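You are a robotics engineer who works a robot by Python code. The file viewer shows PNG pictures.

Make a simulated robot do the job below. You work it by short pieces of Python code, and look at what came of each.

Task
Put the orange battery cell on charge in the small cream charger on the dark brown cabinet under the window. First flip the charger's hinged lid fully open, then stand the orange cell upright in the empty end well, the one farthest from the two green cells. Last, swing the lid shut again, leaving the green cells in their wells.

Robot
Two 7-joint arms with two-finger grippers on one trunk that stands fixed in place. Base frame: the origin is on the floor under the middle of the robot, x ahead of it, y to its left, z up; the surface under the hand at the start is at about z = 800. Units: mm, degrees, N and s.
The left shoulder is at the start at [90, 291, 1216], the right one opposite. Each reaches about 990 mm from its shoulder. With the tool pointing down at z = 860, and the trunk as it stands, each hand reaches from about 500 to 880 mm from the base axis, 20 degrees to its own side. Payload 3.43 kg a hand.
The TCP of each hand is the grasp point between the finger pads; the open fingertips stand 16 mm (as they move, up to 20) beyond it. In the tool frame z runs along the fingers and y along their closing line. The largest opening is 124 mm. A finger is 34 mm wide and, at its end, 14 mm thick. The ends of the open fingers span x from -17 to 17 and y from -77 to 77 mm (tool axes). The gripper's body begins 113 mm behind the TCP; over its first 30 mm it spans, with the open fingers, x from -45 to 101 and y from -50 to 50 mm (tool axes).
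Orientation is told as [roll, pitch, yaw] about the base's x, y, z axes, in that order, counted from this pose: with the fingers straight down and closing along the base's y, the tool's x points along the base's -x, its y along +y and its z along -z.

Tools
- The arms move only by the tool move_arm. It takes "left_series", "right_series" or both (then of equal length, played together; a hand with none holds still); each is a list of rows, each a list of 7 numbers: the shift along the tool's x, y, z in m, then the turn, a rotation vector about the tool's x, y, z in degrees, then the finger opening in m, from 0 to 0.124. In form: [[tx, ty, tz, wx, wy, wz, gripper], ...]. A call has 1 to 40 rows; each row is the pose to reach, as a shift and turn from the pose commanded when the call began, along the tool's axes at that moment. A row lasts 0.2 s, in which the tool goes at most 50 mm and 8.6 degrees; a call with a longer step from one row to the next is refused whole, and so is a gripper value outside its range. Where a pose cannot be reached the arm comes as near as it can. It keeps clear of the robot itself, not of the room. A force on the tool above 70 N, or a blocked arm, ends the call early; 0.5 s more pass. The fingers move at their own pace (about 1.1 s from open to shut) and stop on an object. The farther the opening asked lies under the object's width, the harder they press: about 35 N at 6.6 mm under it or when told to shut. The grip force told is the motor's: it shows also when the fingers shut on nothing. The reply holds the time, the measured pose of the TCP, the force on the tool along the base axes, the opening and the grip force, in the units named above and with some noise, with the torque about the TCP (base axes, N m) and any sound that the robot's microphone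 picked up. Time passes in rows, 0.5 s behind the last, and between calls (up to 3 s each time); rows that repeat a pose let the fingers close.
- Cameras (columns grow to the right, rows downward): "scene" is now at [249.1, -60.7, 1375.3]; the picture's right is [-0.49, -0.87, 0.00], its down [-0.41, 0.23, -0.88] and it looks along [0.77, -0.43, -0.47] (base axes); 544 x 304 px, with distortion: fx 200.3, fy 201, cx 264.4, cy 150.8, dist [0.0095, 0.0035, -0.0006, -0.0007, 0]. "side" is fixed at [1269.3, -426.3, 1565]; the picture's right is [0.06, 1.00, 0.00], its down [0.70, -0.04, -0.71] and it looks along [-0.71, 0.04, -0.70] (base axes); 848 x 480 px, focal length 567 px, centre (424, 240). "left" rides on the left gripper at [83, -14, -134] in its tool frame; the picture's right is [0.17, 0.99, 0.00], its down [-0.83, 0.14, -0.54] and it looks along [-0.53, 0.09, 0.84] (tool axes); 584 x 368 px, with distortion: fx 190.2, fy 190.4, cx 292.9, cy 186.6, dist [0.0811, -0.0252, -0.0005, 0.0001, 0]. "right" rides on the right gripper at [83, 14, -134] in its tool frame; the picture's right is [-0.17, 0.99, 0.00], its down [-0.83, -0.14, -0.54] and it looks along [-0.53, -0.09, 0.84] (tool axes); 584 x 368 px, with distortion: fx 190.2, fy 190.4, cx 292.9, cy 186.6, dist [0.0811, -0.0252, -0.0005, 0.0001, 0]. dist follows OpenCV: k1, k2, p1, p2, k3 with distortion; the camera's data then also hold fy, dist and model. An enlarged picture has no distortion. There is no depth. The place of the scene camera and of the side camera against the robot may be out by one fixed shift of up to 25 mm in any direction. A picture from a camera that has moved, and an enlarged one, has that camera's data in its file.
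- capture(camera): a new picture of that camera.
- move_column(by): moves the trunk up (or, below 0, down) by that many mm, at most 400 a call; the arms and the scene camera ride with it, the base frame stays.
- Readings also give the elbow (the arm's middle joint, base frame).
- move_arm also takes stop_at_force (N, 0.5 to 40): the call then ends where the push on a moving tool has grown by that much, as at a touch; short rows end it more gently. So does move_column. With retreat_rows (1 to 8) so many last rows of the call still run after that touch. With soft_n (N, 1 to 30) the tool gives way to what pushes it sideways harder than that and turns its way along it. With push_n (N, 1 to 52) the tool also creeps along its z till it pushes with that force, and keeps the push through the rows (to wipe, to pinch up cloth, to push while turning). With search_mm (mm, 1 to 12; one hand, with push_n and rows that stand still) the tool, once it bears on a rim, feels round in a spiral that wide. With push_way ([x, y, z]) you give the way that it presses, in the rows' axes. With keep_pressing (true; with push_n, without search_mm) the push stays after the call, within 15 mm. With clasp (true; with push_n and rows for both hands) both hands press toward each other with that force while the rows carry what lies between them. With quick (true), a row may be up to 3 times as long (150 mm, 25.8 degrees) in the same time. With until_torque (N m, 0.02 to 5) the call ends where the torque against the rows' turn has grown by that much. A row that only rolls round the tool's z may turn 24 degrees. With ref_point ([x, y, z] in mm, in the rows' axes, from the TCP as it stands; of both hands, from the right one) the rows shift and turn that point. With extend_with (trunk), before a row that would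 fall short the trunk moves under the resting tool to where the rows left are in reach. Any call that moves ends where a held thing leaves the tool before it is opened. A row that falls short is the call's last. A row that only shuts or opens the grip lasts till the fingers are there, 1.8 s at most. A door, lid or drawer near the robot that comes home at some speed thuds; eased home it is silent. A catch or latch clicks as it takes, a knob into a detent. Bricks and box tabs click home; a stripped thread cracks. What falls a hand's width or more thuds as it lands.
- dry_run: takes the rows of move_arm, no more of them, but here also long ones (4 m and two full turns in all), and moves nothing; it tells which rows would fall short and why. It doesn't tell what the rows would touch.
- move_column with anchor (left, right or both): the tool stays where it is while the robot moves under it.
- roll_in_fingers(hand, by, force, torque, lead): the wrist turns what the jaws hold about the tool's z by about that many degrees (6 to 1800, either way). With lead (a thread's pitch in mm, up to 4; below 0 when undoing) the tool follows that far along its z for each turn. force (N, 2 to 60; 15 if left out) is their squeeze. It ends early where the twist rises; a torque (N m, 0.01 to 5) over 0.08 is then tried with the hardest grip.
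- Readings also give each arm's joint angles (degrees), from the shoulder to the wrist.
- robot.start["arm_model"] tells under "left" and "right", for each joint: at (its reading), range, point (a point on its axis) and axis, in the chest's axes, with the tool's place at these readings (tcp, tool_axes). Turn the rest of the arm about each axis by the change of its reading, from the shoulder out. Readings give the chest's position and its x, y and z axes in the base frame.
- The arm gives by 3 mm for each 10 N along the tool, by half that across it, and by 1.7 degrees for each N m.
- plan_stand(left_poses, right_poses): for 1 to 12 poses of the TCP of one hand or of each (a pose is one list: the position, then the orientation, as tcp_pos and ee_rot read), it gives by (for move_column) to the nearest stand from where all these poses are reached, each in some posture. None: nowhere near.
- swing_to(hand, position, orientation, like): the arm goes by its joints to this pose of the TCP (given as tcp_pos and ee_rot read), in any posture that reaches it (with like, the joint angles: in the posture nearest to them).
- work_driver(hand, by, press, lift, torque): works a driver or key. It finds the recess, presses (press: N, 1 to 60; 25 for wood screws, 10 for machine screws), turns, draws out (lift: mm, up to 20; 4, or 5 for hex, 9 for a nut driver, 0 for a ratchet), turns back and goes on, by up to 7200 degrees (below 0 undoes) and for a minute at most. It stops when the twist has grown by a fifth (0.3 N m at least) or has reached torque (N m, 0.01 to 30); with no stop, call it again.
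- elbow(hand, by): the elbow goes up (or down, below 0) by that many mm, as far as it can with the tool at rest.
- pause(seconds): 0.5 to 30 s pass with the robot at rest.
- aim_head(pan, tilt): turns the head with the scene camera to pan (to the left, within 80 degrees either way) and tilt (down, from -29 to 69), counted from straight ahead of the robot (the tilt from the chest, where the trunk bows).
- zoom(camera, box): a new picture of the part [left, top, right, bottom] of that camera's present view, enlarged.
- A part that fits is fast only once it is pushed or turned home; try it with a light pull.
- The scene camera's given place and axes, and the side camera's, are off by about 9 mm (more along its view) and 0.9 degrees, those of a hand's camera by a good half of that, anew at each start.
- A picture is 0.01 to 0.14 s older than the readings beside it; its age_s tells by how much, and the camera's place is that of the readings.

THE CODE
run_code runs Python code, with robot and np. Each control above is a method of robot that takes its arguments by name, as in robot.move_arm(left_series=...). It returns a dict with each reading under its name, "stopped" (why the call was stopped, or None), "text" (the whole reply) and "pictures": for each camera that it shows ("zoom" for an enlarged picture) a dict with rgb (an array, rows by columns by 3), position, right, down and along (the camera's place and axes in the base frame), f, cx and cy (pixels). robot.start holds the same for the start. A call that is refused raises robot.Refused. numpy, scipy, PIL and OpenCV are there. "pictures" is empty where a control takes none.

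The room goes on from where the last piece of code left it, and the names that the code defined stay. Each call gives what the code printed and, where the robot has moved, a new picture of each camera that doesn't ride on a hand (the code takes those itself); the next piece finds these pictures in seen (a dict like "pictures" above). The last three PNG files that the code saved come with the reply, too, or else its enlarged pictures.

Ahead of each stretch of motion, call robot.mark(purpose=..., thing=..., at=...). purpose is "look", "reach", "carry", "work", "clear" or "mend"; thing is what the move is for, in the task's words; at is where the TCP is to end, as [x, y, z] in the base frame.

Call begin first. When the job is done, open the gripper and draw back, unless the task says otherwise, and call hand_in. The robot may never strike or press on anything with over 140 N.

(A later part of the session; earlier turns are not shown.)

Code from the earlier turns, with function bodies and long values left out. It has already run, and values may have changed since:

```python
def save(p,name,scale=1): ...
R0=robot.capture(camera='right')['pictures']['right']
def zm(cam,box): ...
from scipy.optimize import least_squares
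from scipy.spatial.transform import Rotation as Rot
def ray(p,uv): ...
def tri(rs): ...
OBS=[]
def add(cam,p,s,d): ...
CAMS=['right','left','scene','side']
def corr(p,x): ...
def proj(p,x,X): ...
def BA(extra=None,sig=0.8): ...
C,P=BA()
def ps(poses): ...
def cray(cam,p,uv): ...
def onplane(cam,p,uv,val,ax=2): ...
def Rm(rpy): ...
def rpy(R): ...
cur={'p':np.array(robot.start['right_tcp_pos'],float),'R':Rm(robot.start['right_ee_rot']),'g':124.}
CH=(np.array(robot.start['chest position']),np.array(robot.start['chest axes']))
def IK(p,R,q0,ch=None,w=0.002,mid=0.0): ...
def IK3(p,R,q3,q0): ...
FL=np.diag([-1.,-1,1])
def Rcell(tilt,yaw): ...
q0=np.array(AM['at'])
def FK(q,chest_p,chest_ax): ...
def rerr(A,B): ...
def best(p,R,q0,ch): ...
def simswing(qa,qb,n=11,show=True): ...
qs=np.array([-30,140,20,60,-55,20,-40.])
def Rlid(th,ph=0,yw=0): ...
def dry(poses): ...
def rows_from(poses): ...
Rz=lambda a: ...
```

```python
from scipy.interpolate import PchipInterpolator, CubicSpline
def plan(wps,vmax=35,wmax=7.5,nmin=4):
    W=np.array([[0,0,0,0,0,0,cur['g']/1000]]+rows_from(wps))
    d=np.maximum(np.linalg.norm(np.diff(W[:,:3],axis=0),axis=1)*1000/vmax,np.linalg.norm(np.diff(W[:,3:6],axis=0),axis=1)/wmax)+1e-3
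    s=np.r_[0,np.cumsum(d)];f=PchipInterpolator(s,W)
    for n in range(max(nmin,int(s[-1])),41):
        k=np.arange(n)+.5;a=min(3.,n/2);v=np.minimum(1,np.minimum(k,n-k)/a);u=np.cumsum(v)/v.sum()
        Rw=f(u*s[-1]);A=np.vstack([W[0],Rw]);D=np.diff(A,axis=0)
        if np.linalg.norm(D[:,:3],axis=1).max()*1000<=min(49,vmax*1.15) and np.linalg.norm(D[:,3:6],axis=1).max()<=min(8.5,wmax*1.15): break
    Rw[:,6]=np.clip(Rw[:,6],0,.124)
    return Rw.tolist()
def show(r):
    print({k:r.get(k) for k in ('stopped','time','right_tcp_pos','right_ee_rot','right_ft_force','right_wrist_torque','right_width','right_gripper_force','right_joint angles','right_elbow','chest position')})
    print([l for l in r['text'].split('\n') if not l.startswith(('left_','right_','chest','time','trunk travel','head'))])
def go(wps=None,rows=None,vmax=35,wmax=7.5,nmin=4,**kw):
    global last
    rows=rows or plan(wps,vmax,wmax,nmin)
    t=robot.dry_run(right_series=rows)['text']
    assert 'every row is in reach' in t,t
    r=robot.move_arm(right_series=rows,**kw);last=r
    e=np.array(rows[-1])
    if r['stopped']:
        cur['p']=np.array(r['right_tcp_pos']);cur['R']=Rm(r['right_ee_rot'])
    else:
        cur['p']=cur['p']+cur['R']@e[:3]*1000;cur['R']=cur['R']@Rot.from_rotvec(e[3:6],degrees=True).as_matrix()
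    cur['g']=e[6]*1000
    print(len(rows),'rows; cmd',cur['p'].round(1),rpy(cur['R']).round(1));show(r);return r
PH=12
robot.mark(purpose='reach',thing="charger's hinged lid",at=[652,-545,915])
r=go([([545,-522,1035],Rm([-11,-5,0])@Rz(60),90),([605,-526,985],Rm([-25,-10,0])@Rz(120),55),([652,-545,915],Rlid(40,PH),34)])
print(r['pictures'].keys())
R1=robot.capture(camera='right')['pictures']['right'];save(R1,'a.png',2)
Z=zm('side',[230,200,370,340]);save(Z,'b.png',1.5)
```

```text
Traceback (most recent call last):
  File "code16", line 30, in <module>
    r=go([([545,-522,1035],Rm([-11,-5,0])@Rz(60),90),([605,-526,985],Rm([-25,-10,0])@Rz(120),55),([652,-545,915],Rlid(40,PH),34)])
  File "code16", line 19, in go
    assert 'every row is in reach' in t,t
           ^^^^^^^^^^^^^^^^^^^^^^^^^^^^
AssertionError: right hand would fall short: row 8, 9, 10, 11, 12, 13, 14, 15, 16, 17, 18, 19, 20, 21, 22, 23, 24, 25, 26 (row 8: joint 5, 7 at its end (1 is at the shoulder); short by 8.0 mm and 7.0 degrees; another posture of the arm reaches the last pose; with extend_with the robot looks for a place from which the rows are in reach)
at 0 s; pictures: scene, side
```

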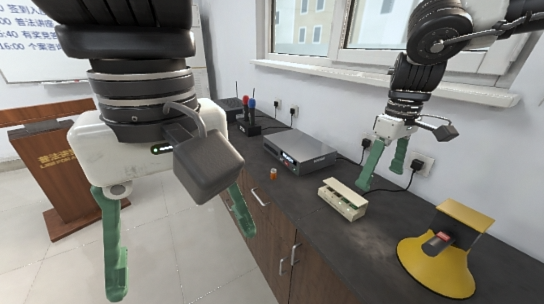

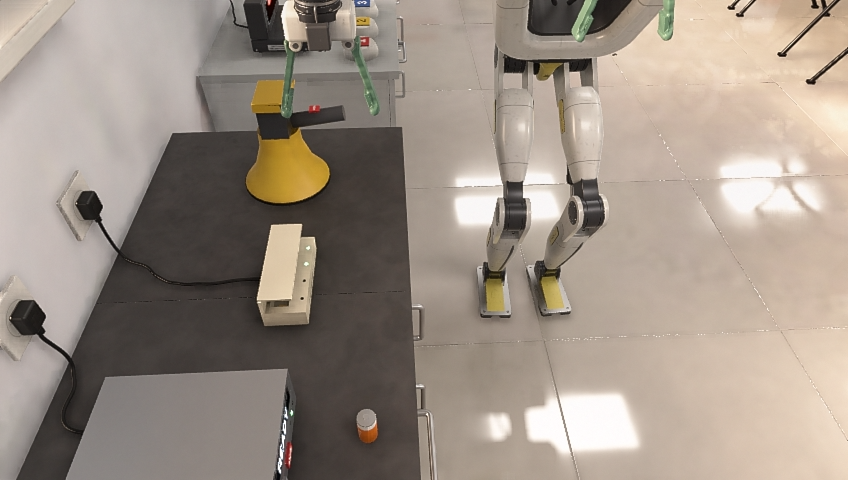

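```python
robot.mark(purpose='reach',thing="charger's hinged lid",at=[652,-545,915])
r=go([([545,-522,1035],Rm([-11,-5,0])@Rz(-60),90),([605,-526,985],Rm([-25,-10,0])@Rz(-120),55),([652,-545,915],Rlid(40,PH),34)])
print(r['pictures'].keys())
R1=robot.capture(camera='right')['pictures']['right'];save(R1,'a.png',2)
Z=zm('side',[230,200,370,340]);save(Z,'b.png',1.5)
```

```text
27 rows; cmd [ 652. -545.  915.] [  40.6    9.2 -172.2]
{'stopped': None, 'time': 5.9, 'right_tcp_pos': [653.3, -545.3, 913.9], 'right_ee_rot': [40.8, 9.4, -172.3], 'right_ft_force': [0.3, 0.6, -0.2], 'right_wrist_torque': [0.0, 0.01, 0.01], 'right_width': 34.7, 'right_gripper_force': 0.1, 'right_joint angles': [-36.2, 146.7, 40.9, 90.0, -77.3, -16.3, -39.7], 'right_elbow': [409.3, -482.5, 1314.8], 'chest position': [73.9, -0.3, 1226.1]}
["right joints allow a turn about the tool's z of: [210.0, -130.0]"]
dict_keys([])
at 6 s; pictures: scene, side, a.png, b.png
```

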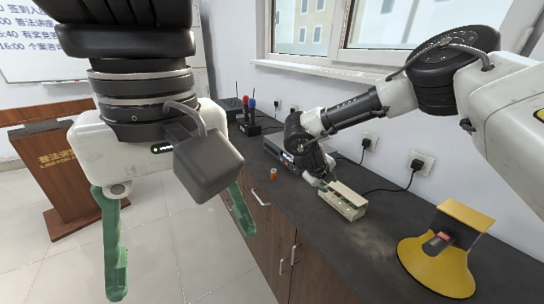

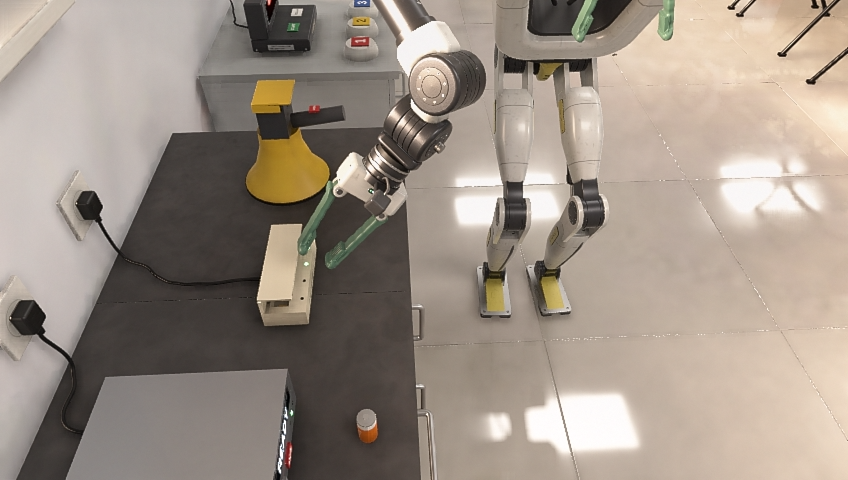

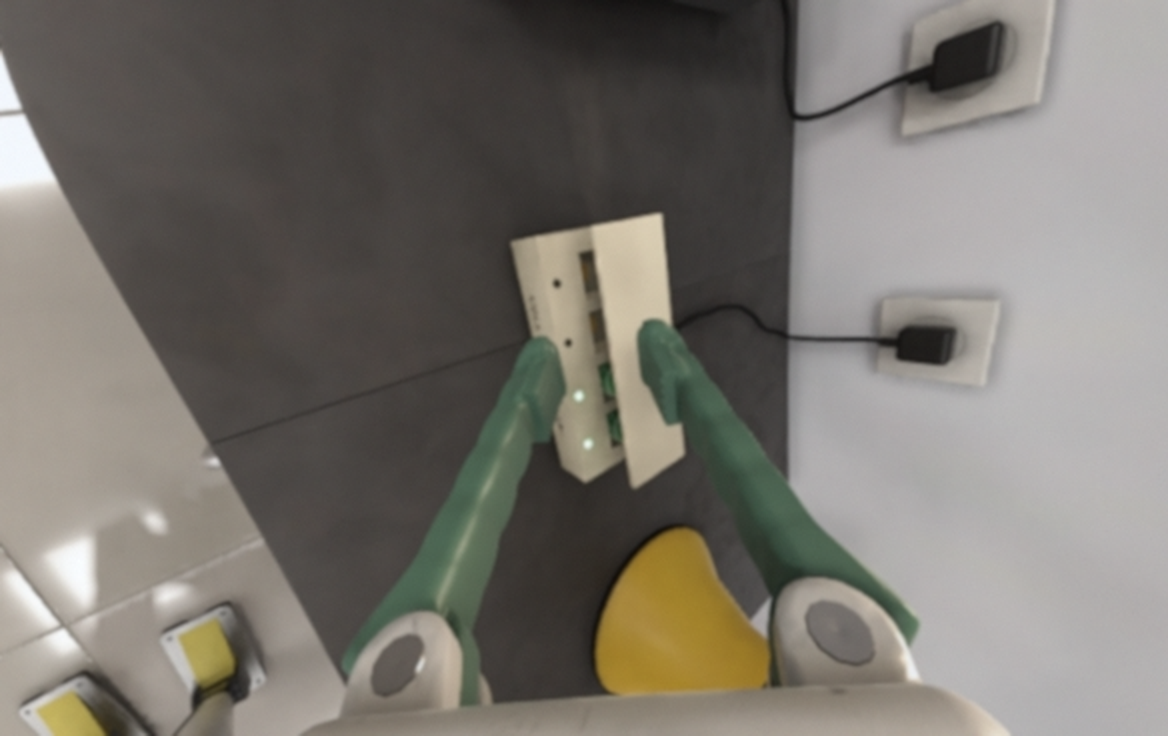

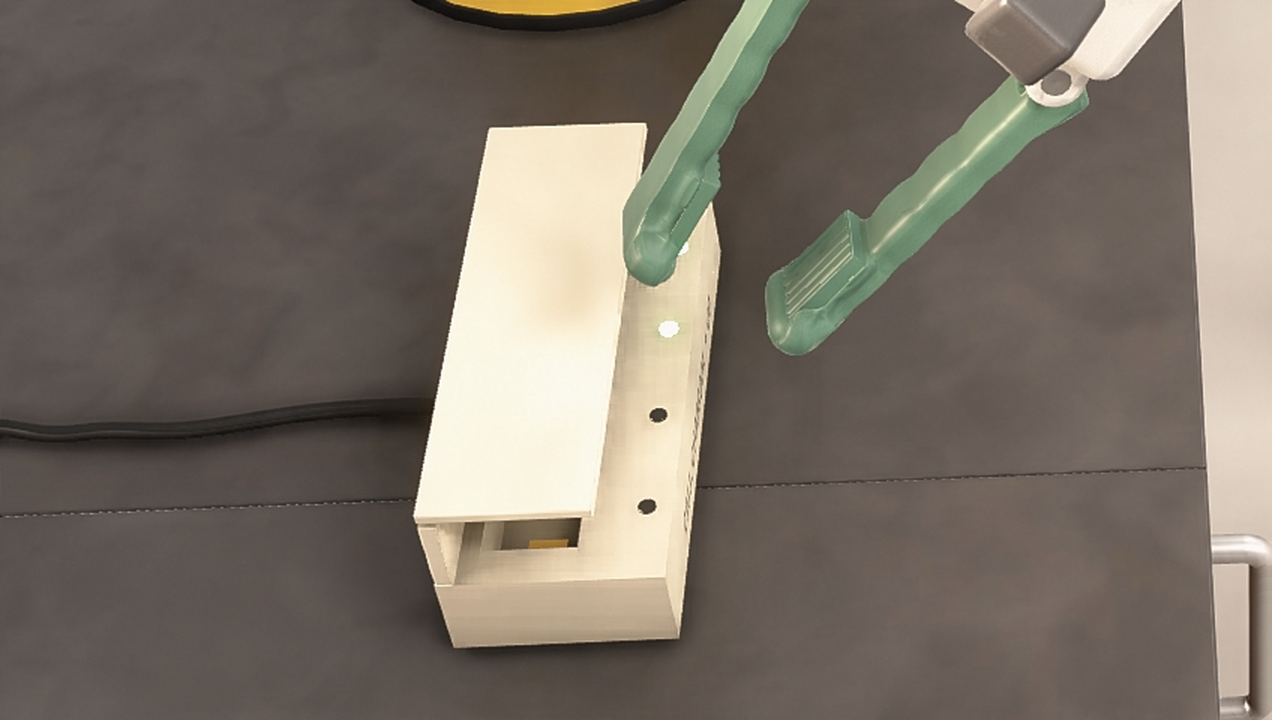

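```python
Zr3=zm('right',[225,95,375,255]);save(Zr3,'a.png',2)
Zs3=zm('side',[285,170,405,280]);save(Zs3,'b.png',1.5)
Zl3=zm('left',[0,100,150,210]);save(Zl3,'c.png',2)
for n in P: print(n,(proj(Zr3,C['right'],P[n])*2).round())
pose1=(np.array(r['right_tcp_pos']),Rm(r['right_ee_rot']))
```

```text
L1 [518. 579.]
L2 [493. 463.]
L3 [465. 332.]
L4 [435. 188.]
bFf [325.  90.]
bNb [615. 544.]
bNf [457. 632.]
cell [-1003. -2017.]
lFb [689.  20.]
lFf [518.  48.]
lNb [749. 603.]
lNf [625. 686.]
tFf [379.  73.]
tNf [511. 669.]
wFf [489. 114.]
wNf [509. 234.]
at 6 s; pictures: a.png, b.png, c.png
```

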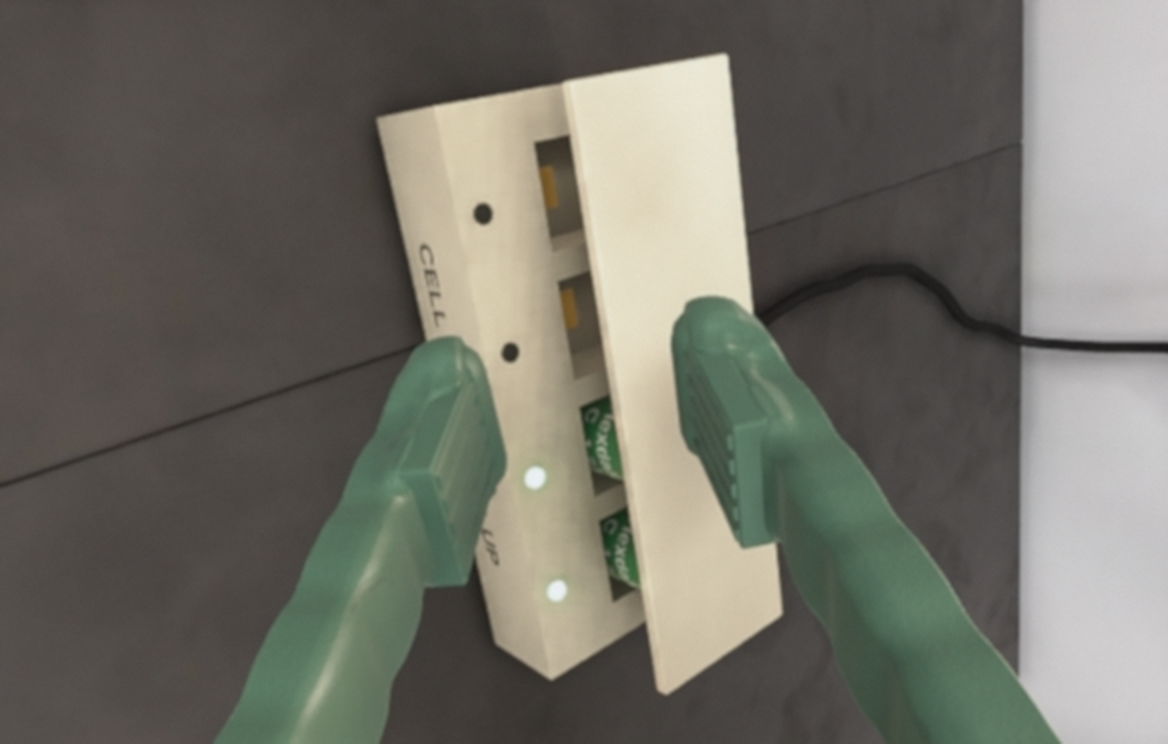

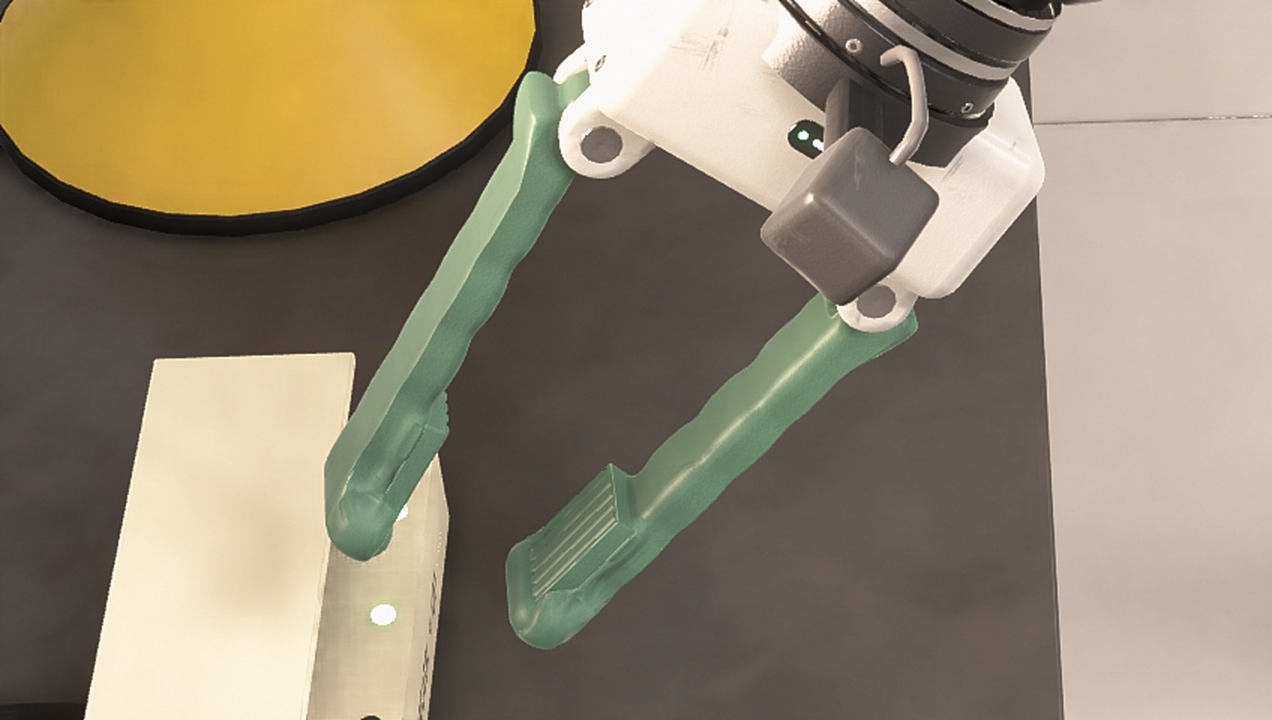

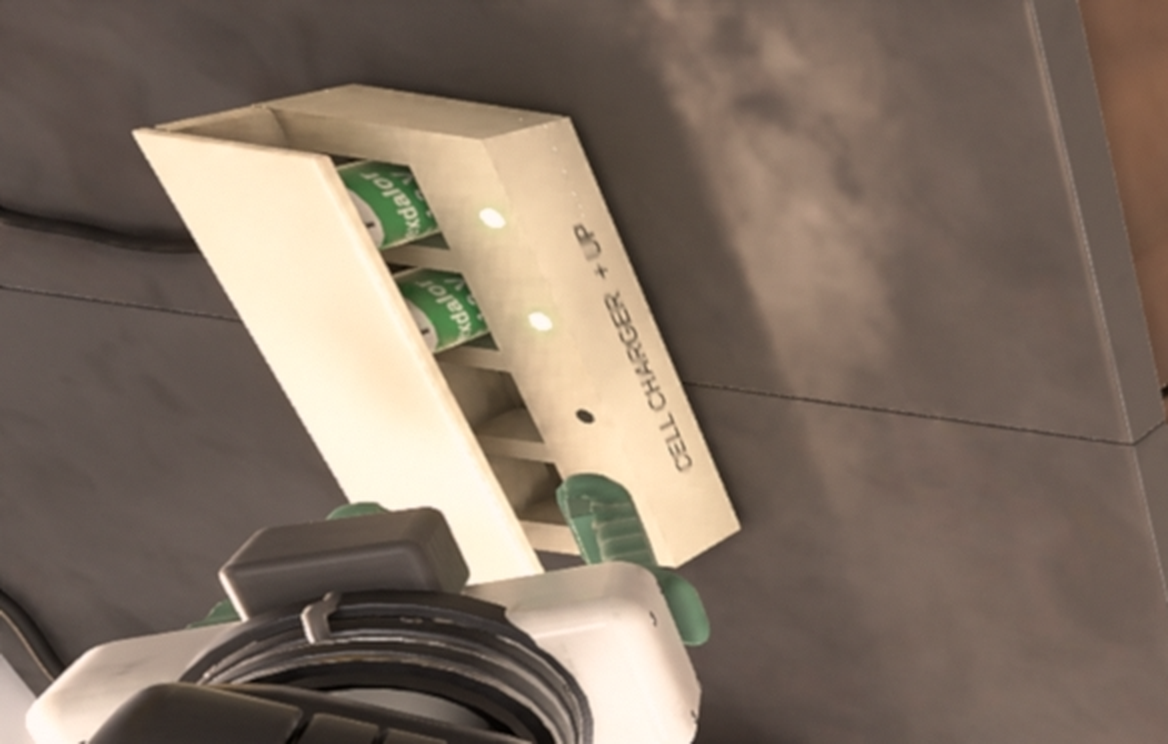

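```python
add('right',Zr3,2,dict(L1=(556,590),L2=(535,477),L3=(510,352),L4=(483,213),bFf=(376,118),bNf=(496,643),lFb=(728,53),lFf=(567,82),lNb=(783,613),lNf=(666,695),tFf=(434,105),tNf=(551,681),wFf=(534,142),wNf=(555,256)))
Zs0=zm('side',[250,0,420,130])
Zp=zm('right',[170,280,450,368]);save(Zp,'a.png',2)
C,P=BA()
```

```text
rms 0.49931721370789905
right [-5.42 -2.38 -6.71  0.13 -0.4  -0.03]
left [-2.71  0.93 -3.19  0.28 -0.24  0.16]
scene [-6.05 11.78  9.84 -0.29  0.41  0.04]
side [ 5.54 13.81  3.85 -0.14  0.13 -0.25]
L1 [ 571.5 -582.3  837.8] [0.4 1.2 3.1]
L2 [ 609.4 -582.   837.8] [0.5 1.3 3.2]
L3 [ 647.4 -582.   837.5] [0.6 1.3 3.2]
L4 [ 685.2 -581.9  837.7] [0.8 1.3 3.2]
bFf [ 712.8 -573.6  806.5] [0.9 1.3 3.4]
bNb [ 543.7 -644.4  806.2] [0.6 1.6 3.3]
bNf [ 543.7 -574.2  806.1] [0.4 1.2 3.2]
cell [ 904.6 -474.4  849.3] [2.  1.5 3.4]
lFb [ 713.1 -643.2  870.8] [0.9 1.6 3.2]
lFf [ 712.8 -590.3  870.2] [0.9 1.4 3.2]
lNb [ 544.  -643.7  870.3] [0.5 1.4 3. ]
lNf [ 543.8 -590.9  869.9] [0.4 1.2 3. ]
tFf [ 713.3 -573.7  837.4] [0.9 1.4 3.3]
tNf [ 543.5 -574.   837.1] [0.4 1.2 3.1]
wFf [ 699.8 -602.   837.4] [0.8 1.4 3.3]
wNf [ 669.6 -600.8  839.1] [0.7 1.5 3.3]
at 6 s; pictures: a.png
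```

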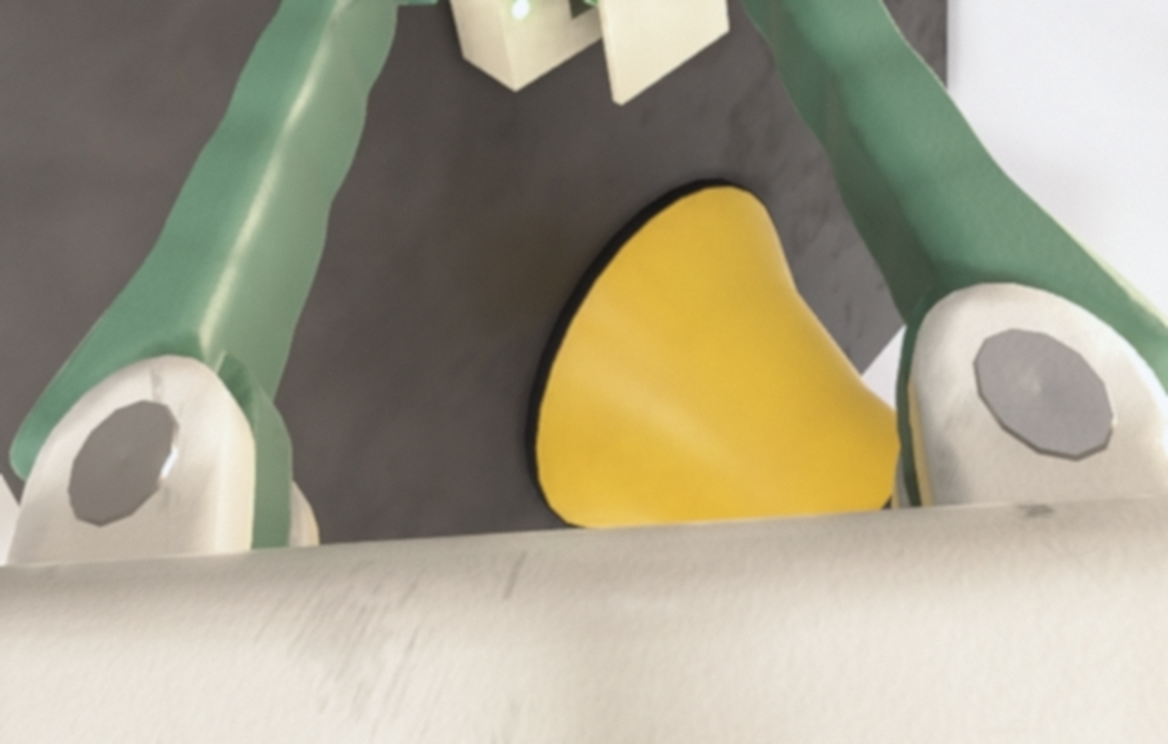

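```python
pose0=(np.array(robot.start['right_tcp_pos']),Rm(robot.start['right_ee_rot']))
TOBS=[] # cam,pic,name,sign,pose,uv
def addt(cam,p,s,pose,lst):
    for n,sg,uv in lst: TOBS.append((cam,{k:v for k,v in p.items() if k!='rgb'},n,np.array(sg),pose,np.array(uv,float)/s))
addt('side',Zs0,1.5,pose0,[('pin',(-1,-1,1),(417,254)),('pin',(-1,1,1),(708,248))])
addt('side',Zs3,1.5,pose1,[('pin',(1,1,1),(600,144)),('pin',(1,-1,1),(877,300)),('pad34',(1,1,1),(447,433)),('pad34',(1,-1,1),(617,525))])
addt('right',Zp,2,pose1,[('pin',(1,-1,1),(122,461)),('pin',(1,1,1),(1043,391))])
addt('right',Zr3,2,pose1,[('pad34',(1,-1,1),(433,472)),('pad34',(1,1,1),(733,425))])
def BA(extra=None,sig=0.8,pr=None):
    global T,V
    ns=sorted({o[2] for o in OBS}); ns=[n for n in ns if sum(o[2]==n for o in OBS)>1]
    ts=sorted({o[2] for o in TOBS})
    key=lambda p:tuple(np.round(np.array(p['position'])/1).astype(int))
    vs=sorted({key(o[1]) for o in OBS if o[0]=='right'})
    X0=[P[n] if n in P else tri([ray(o[1],o[3]) for o in OBS if o[2]==n])[0] for n in ns]
    T0=[[15,40,-100] if t=='pin' else [10,20,-15] for t in ts]
    a=24+3*len(ns);b=a+3*len(ts)
    def un(v): return dict(zip(CAMS,v[:24].reshape(4,6))),dict(zip(ns,v[24:a].reshape(-1,3))),dict(zip(ts,v[a:b].reshape(-1,3))),dict(zip(vs,v[b:].reshape(-1,6)))
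    groups={}
    for c,p,n,uv in OBS:
        if n in ns: groups.setdefault((c,key(p),p['f'],p['cx'],p['cy']),[c,p,[],[]]);g=groups[(c,key(p),p['f'],p['cx'],p['cy'])];g[2].append(n);g[3].append(uv)
    def res(v):
        C,P,T,V=un(v)
        r=[((proj(p,C[c]+(V[key(p)] if c=='right' else 0),np.array([P[n] for n in nn]))-np.array(uv))/sig).ravel() for c,p,nn,uv in groups.values()]
        r+=[(proj(p,C[c],ps_[0]+ps_[1]@(T[n]*sg))-uv)/1.5 for c,p,n,sg,ps_,uv in TOBS]
        for c in CAMS: r.append(C[c]/(np.array([4,4,5,.4,.4,.4]) if c in('right','left') else np.array([11,11,13,.6,.6,.6])))
        for k in vs: r.append(V[k]/np.array([.4,.4,.4,.1,.1,.1]))
        if extra: r.append(np.array(extra(P)))
        return np.concatenate(r)
    s=least_squares(res,np.r_[np.zeros(24),np.ravel(X0),np.ravel(T0),np.zeros(6*len(vs))])
    sd=np.sqrt(np.diag(np.linalg.inv(s.jac.T@s.jac)))
    C_,P_,T,V=un(s.x)
    print('rms',np.sqrt(np.mean(s.fun**2)),'max',abs(s.fun).max())
    for i,c in enumerate(CAMS): print(c,C_[c].round(2),sd[6*i:6*i+6].round(2))
    for i,n in enumerate(ns):
        if pr is None or n in pr: print(n,P_[n].round(1),sd[24+3*i:27+3*i].round(1))
    for t in ts: print(t,T[t].round(1))
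    for k in vs: print(np.array(k),V[k].round(2))
    return C_,P_
C,P=BA()
print(pose1[1].T@(Zr3['position']-pose1[0]),pose0[1].T@(R0['position']-pose0[0]))
```

```text
rms 0.4778902223519302 max 1.7378133618525415
right [-6.64 -2.84 -5.75  0.22 -0.36  0.  ] [0.38 1.14 1.17 0.16 0.14 0.17]
left [-2.35  1.08 -3.61  0.35 -0.15  0.21] [2.25 2.66 2.46 0.18 0.2  0.21]
scene [-6.2  12.21  8.9  -0.35  0.39  0.04] [4.28 4.51 2.32 0.27 0.28 0.24]
side [ 5.63 19.12  1.87  0.03  0.11 -0.2 ] [2.89 2.95 2.15 0.18 0.17 0.15]
L1 [ 571.7 -583.3  835.1] [0.6 0.7 1.2]
L2 [ 609.8 -583.1  835. ] [0.6 0.8 1.2]
L3 [ 647.9 -583.1  834.6] [0.6 0.8 1.2]
L4 [ 685.9 -583.   834.8] [0.7 0.9 1.1]
bFf [ 713.7 -574.6  803.4] [0.7 1.  1.2]
bNb [ 543.8 -645.7  803.3] [0.7 1.1 1.6]
bNf [ 543.7 -575.3  803.3] [0.6 0.8 1.3]
cell [ 906.5 -475.2  846.1] [1.  1.4 1.2]
lFb [ 714.  -644.6  867.9] [0.7 0.9 1.1]
lFf [ 713.7 -591.5  867.3] [0.7 0.9 1.1]
lNb [ 544.1 -645.   867.7] [0.6 0.7 1.2]
lNf [ 543.9 -592.   867.4] [0.5 0.7 1.2]
tFf [ 714.2 -574.8  834.4] [0.7 1.  1.1]
tNf [ 543.6 -575.1  834.4] [0.6 0.7 1.2]
wFf [ 700.6 -603.2  834.5] [0.7 0.9 1.2]
wNf [ 670.2 -602.   836.2] [0.7 1.1 1.3]
pad34 [ 10.8  23.8 -21.9]
pin [  12.6   38.2 -105.9]
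[ 393 -510 1198] [ 0.01 -0.03 -0.02 -0.02 -0.   -0.  ]
[ 705 -461 1038] [ 0.06 -0.14  0.09  0.05  0.01 -0.01]
[  82.05575889   15.33158292 -134.99012926] [  84.53496733   14.4        -134.55266366]
at 6 s; pictures: none, as the robot has not moved
```

```python
robot.mark(purpose='reach',thing="charger's hinged lid",at=[660,-603.5,875])
r=go([([660,-603.5,875],Rlid(40,PH),38)],vmax=14)
save(zm('right',[205,75,395,275]),'a.png',2)
save(zm('side',[240,235,350,335]),'b.png',1.5)
```

```text
8 rows; cmd [ 660.  -603.5  875. ] [  40.6    9.2 -172.2]
{'stopped': None, 'time': 7.8, 'right_tcp_pos': [660.9, -604.3, 875.7], 'right_ee_rot': [40.7, 9.3, -172.4], 'right_ft_force': [-0.2, 0.3, 0.4], 'right_wrist_torque': [0.03, -0.02, -0.01], 'right_width': 38.1, 'right_gripper_force': 0.0, 'right_joint angles': [-39.8, 143.4, 37.0, 83.0, -68.7, -18.2, -47.7], 'right_elbow': [404.9, -505.3, 1289.4], 'chest position': [73.9, -0.5, 1226.1]}
["right joints allow a turn about the tool's z of: [230.0, -120.0]"]
at 8 s; pictures: scene, side, a.png, b.png
```

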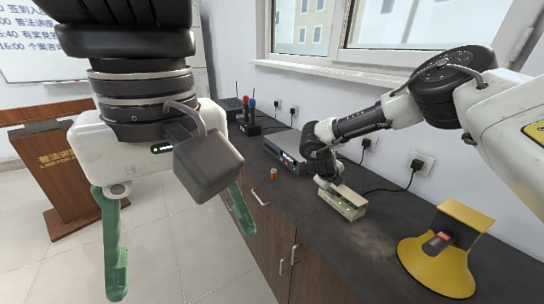

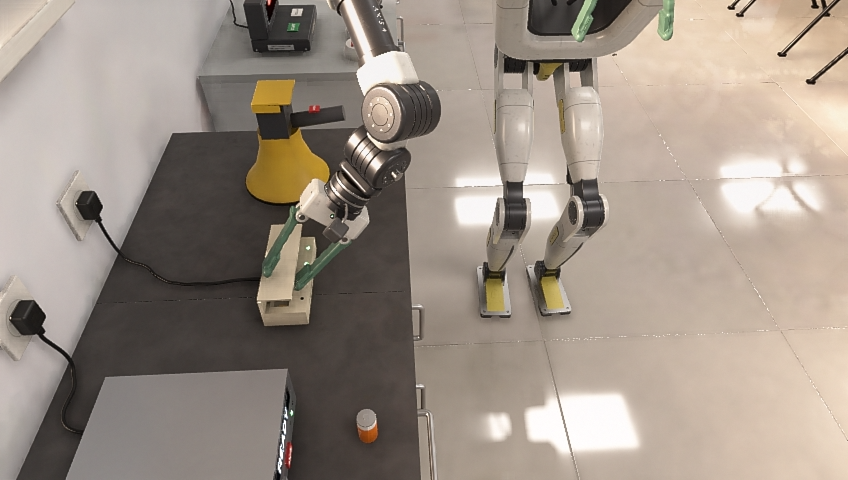

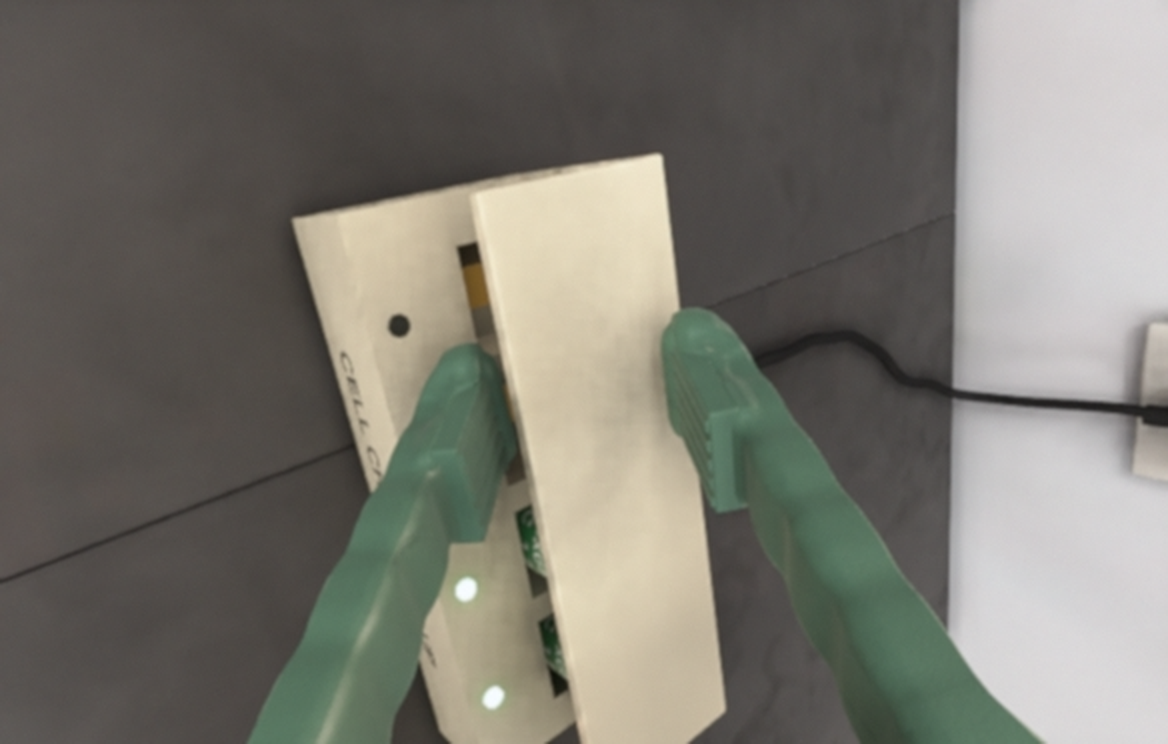

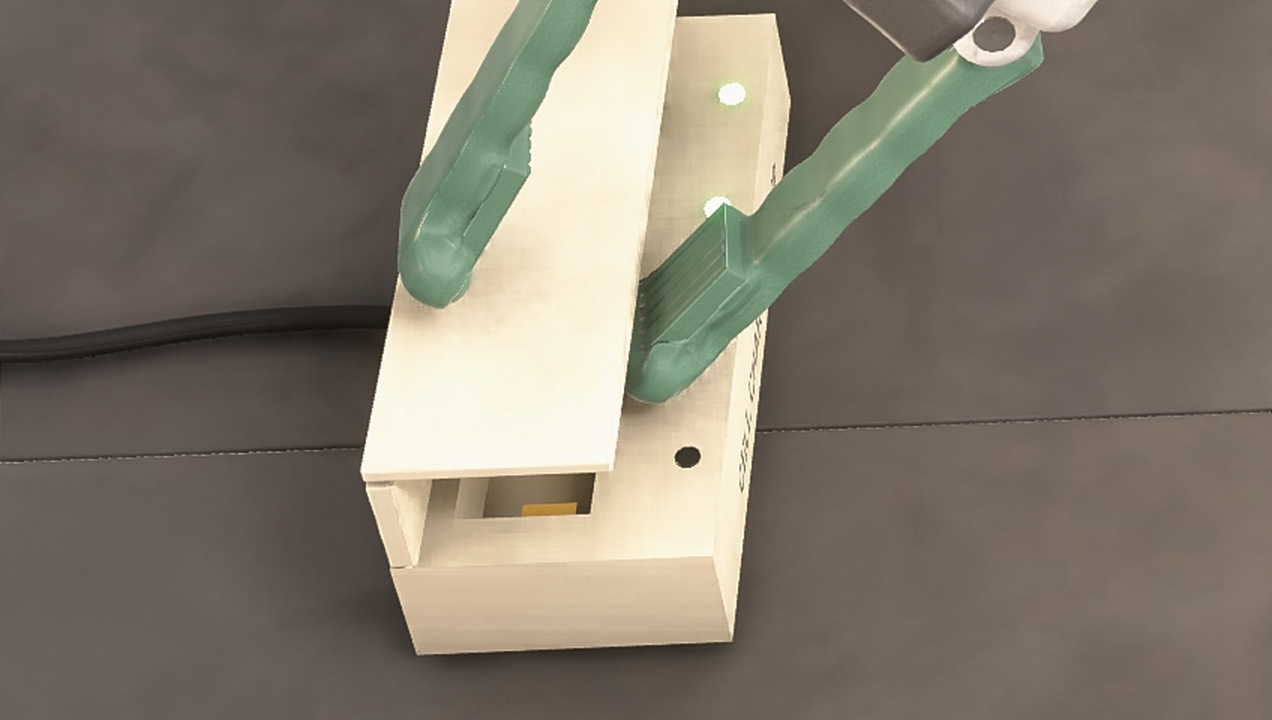

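```python
H=np.array([-643.,866.]);LL=52.
def lidpose(al,th,w,eu=-2.,x=660.,side=1):
    a,t=np.radians(al),np.radians(th);b=np.pi/2-a-t
    u=np.array([-np.sin(t),-np.cos(t)]);n=np.array([np.cos(t),-np.sin(t)])
    bb=b*side
    en=side*min(w/2+1,w/2+7-(8.5+2.3*abs(np.sin(bb))-(12.2-eu)*np.sin(bb))/np.cos(bb))
    p=H+LL*np.array([np.cos(a),np.sin(a)])-en*n-eu*u
    return ([x,p[0],p[1]],Rlid(th,PH),w)
wps=[lidpose(al,40-30*(al/100)**1.3,np.interp(al,[0,55],[38,17]),eu=np.interp(al,[0,95],[-3,0])) for al in (8,20,35,50,65,80,95)]
for w in wps: print(np.round(w[0],1),w[2])
robot.mark(purpose='work',thing="charger's hinged lid",at=[float(v) for v in wps[-1][0]])
r=go(wps,vmax=4.6,stop_at_force=6)
Zr4=zm('right',[195,65,405,295]);save(Zr4,'a.png',2)
Zs4=zm('side',[220,195,360,335]);save(Zs4,'b.png',1.5)
Zc4=zm('scene',[305,160,385,228]);save(Zc4,'c.png',2)
```

```text
[ 660.  -607.6  882.7] 34.945454545454545
[ 660.  -608.6  891.5] 30.363636363636363
[ 660.  -612.7  901.3] 24.636363636363637
[ 660.  -619.3  909.3] 18.909090909090907
[ 660.  -628.2  915.1] 17.0
[ 660.  -638.8  918.2] 17.0
[ 660.  -649.7  918.3] 17.0
17 rows; cmd [ 660.  -649.7  918.3] [  12.2   11.7 -177.5]
{'stopped': None, 'time': 11.6, 'right_tcp_pos': [662.0, -649.9, 919.0], 'right_ee_rot': [12.2, 11.8, -177.6], 'right_ft_force': [0.8, 0.9, -0.3], 'right_wrist_torque': [0.09, 0.0, -0.01], 'right_width': 15.7, 'right_gripper_force': 0.2, 'right_joint angles': [-31.0, 127.4, 41.0, 72.2, -60.3, 8.2, -71.8], 'right_elbow': [323.5, -585.0, 1306.6], 'chest position': [73.7, -0.5, 1226.2]}
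["right joints allow a turn about the tool's z of: [260.0, -120.0]"]
at 12 s; pictures: scene, side, a.png, b.png, c.png
```

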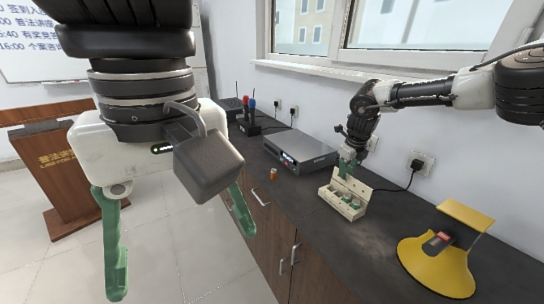

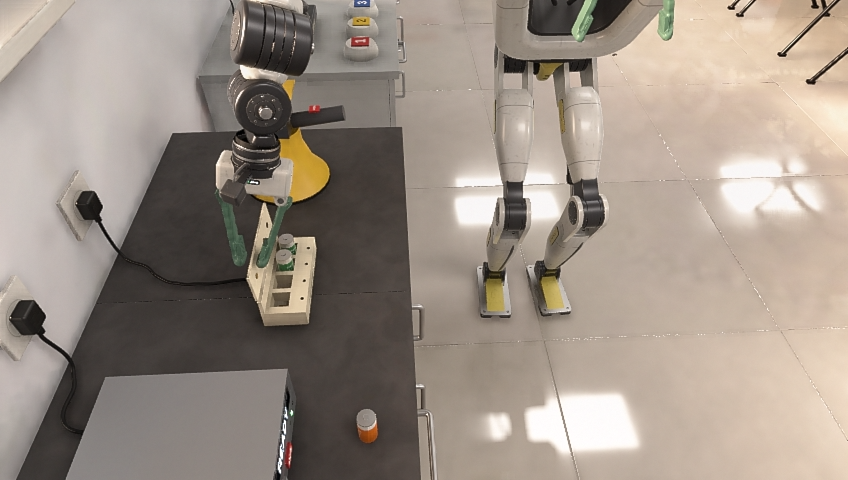

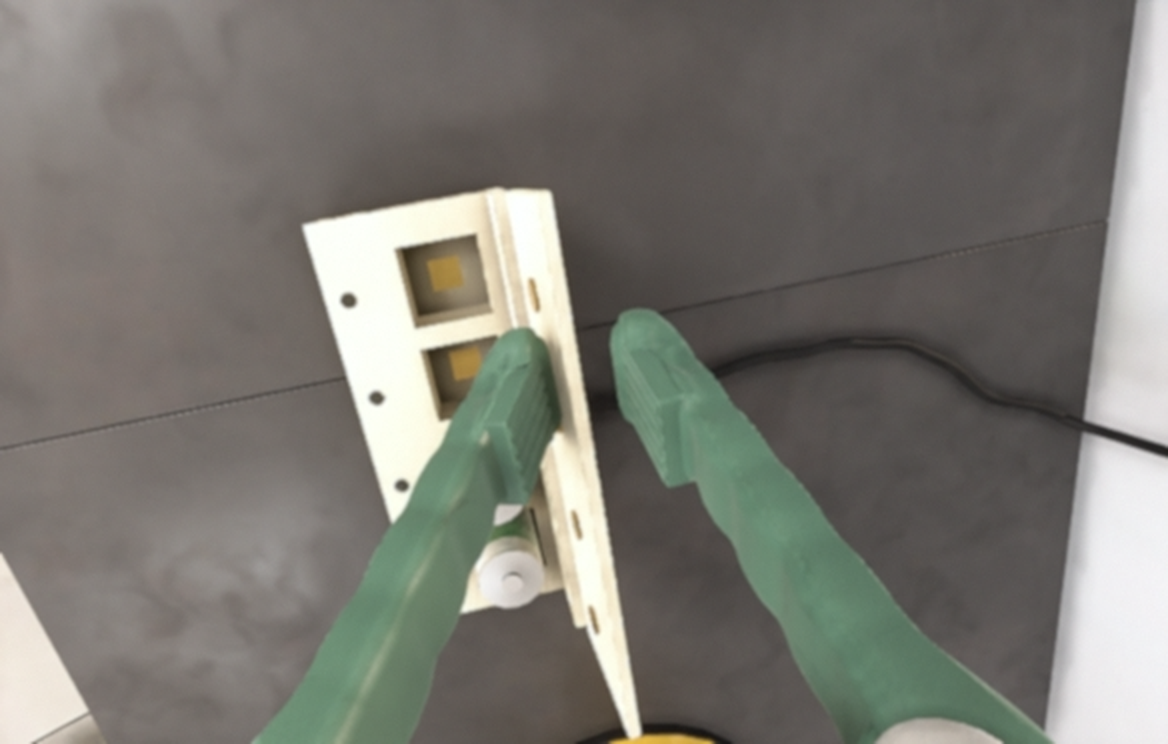

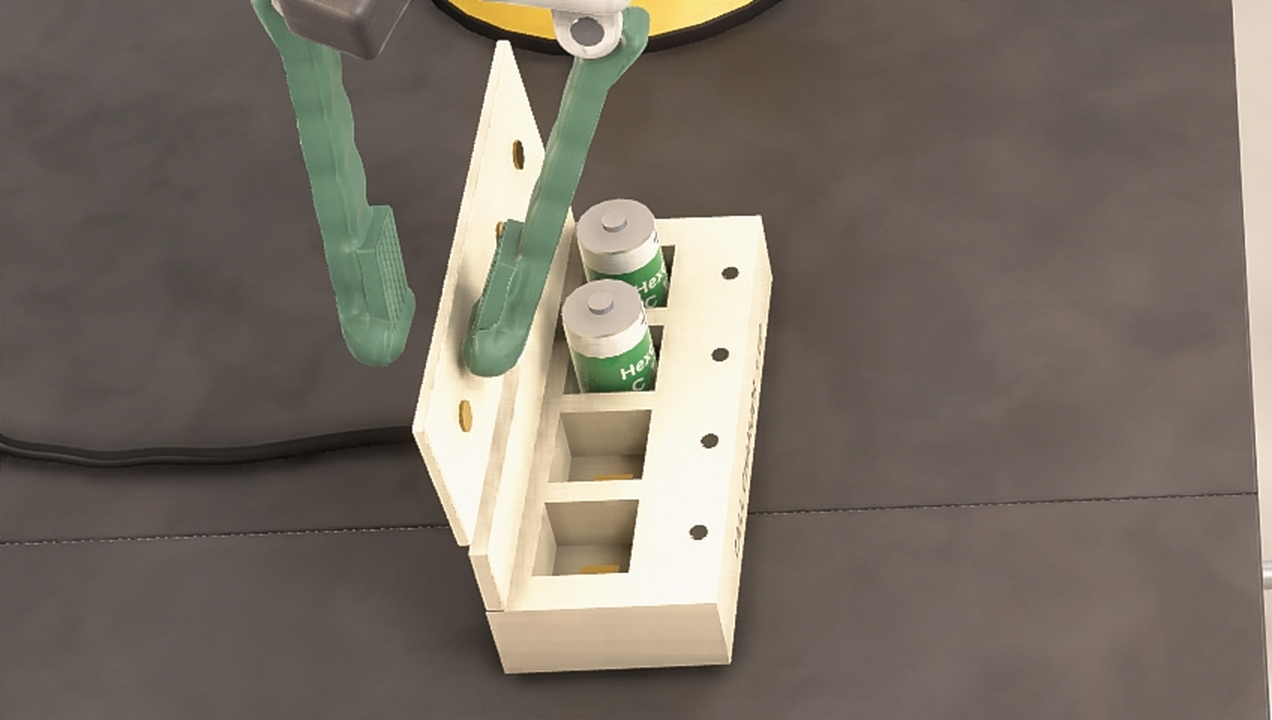

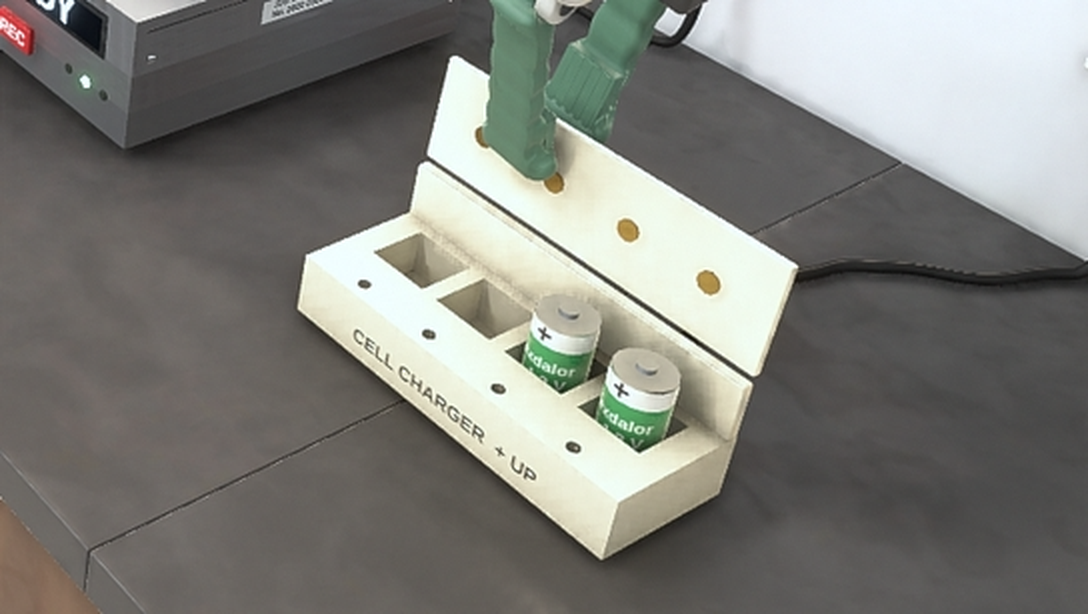

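```python
Zr5=zm('right',[235,112,305,175]);save(Zr5,'a.png',2)
Zs5=zm('side',[235,265,325,335]);save(Zs5,'b.png',1.5)
add('side',Zs4,1.5,dict(wFb=(532,576),wNb=(546,502),wNf=(639,500),g1=(616,226),g2=(602,308),o95F=(413,430),o95N=(499,41),h95F=(459,545),L4=(698,532),L1=(730,273)))
add('scene',Zc4,2,dict(wFb=(419,232),wNb=(470,267),g1=(645,369),g2=(569,313),o95F=(456,55),o95N=(799,266),h95N=(756,377),L4=(364,284),L1=(573,447)))
add('right',Zr4,2,dict(L4=(348,300),L3=(376,398),L2=(402,485),tFf=(302,225),wFf=(395,249),wFb=(476,234),wNb=(495,311),wNf=(416,328),g1=(511,580),o95F=(552,191),o95N=(641,737)))
C,P=BA()
print(onplane('side',Zs4,(459/1.5,545/1.5),714,0),onplane('side',Zs4,(469/1.5,544/1.5),714,0))
```

```text
rms 0.5043750357747512 max 2.335083272630367
right [-6.59 -2.94 -5.33  0.21 -0.38  0.02] [0.36 0.9  0.99 0.14 0.11 0.15]
left [-2.42  1.21 -3.    0.33 -0.18  0.24] [2.19 2.65 2.3  0.17 0.19 0.2 ]
scene [-6.47 13.37  9.58 -0.28  0.43  0.04] [4.   4.17 2.09 0.26 0.26 0.21]
side [ 5.47 18.2   1.12 -0.06  0.1  -0.15] [2.68 2.65 2.01 0.16 0.16 0.11]
L1 [ 571.9 -583.7  834.6] [0.5 0.5 0.9]
L2 [ 610.1 -583.6  834.5] [0.5 0.5 0.9]
L3 [ 648.2 -583.5  834.3] [0.6 0.6 0.9]
L4 [ 686.2 -583.5  834.4] [0.6 0.6 0.9]
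bFf [ 714.  -575.2  802.9] [0.7 0.7 0.9]
bNb [ 544.  -646.1  802.8] [0.7 0.9 1.3]
bNf [ 544.  -575.7  802.8] [0.6 0.6 1. ]
cell [ 906.9 -475.8  845.8] [0.9 1.1 0.9]
g1 [ 572.1 -618.2  859.3] [0.6 0.6 1. ]
g2 [ 610.2 -618.5  859.3] [0.7 0.6 1. ]
lFb [ 714.2 -645.1  867.6] [0.6 0.7 0.8]
lFf [ 713.9 -592.   867. ] [0.6 0.7 0.8]
lNb [ 544.3 -645.5  867.3] [0.5 0.6 1. ]
lNf [ 544.2 -592.4  866.9] [0.5 0.5 0.9]
o95F [ 713.9 -650.1  918.6] [0.7 0.6 0.9]
o95N [ 543.7 -649.9  918.5] [0.7 0.5 1. ]
tFf [ 714.5 -575.3  834. ] [0.6 0.7 0.9]
tNf [ 543.8 -575.5  833.9] [0.5 0.6 1. ]
wFb [ 701.  -633.3  834.3] [0.7 0.7 1. ]
wFf [ 700.9 -603.8  834.1] [0.6 0.6 0.9]
wNb [ 671.5 -633.3  834.5] [0.7 0.6 1. ]
wNf [ 671.2 -603.8  834.1] [0.6 0.6 0.9]
pad34 [ 10.5  23.9 -21.3]
pin [  12.5   38.2 -105.5]
[ 393 -510 1198] [-0.05 -0.02 -0.05 -0.03 -0.02 -0.01]
[ 705 -461 1038] [ 0.11 -0.35  0.04  0.1   0.02  0.01]
[ 715 -635 1067] [-0.27  0.25  0.15 -0.05 -0.02  0.  ]
[ 714.         -647.43647951  866.48030128] [ 714.         -644.41459565  866.75293573]
at 12 s; pictures: a.png, b.png
```

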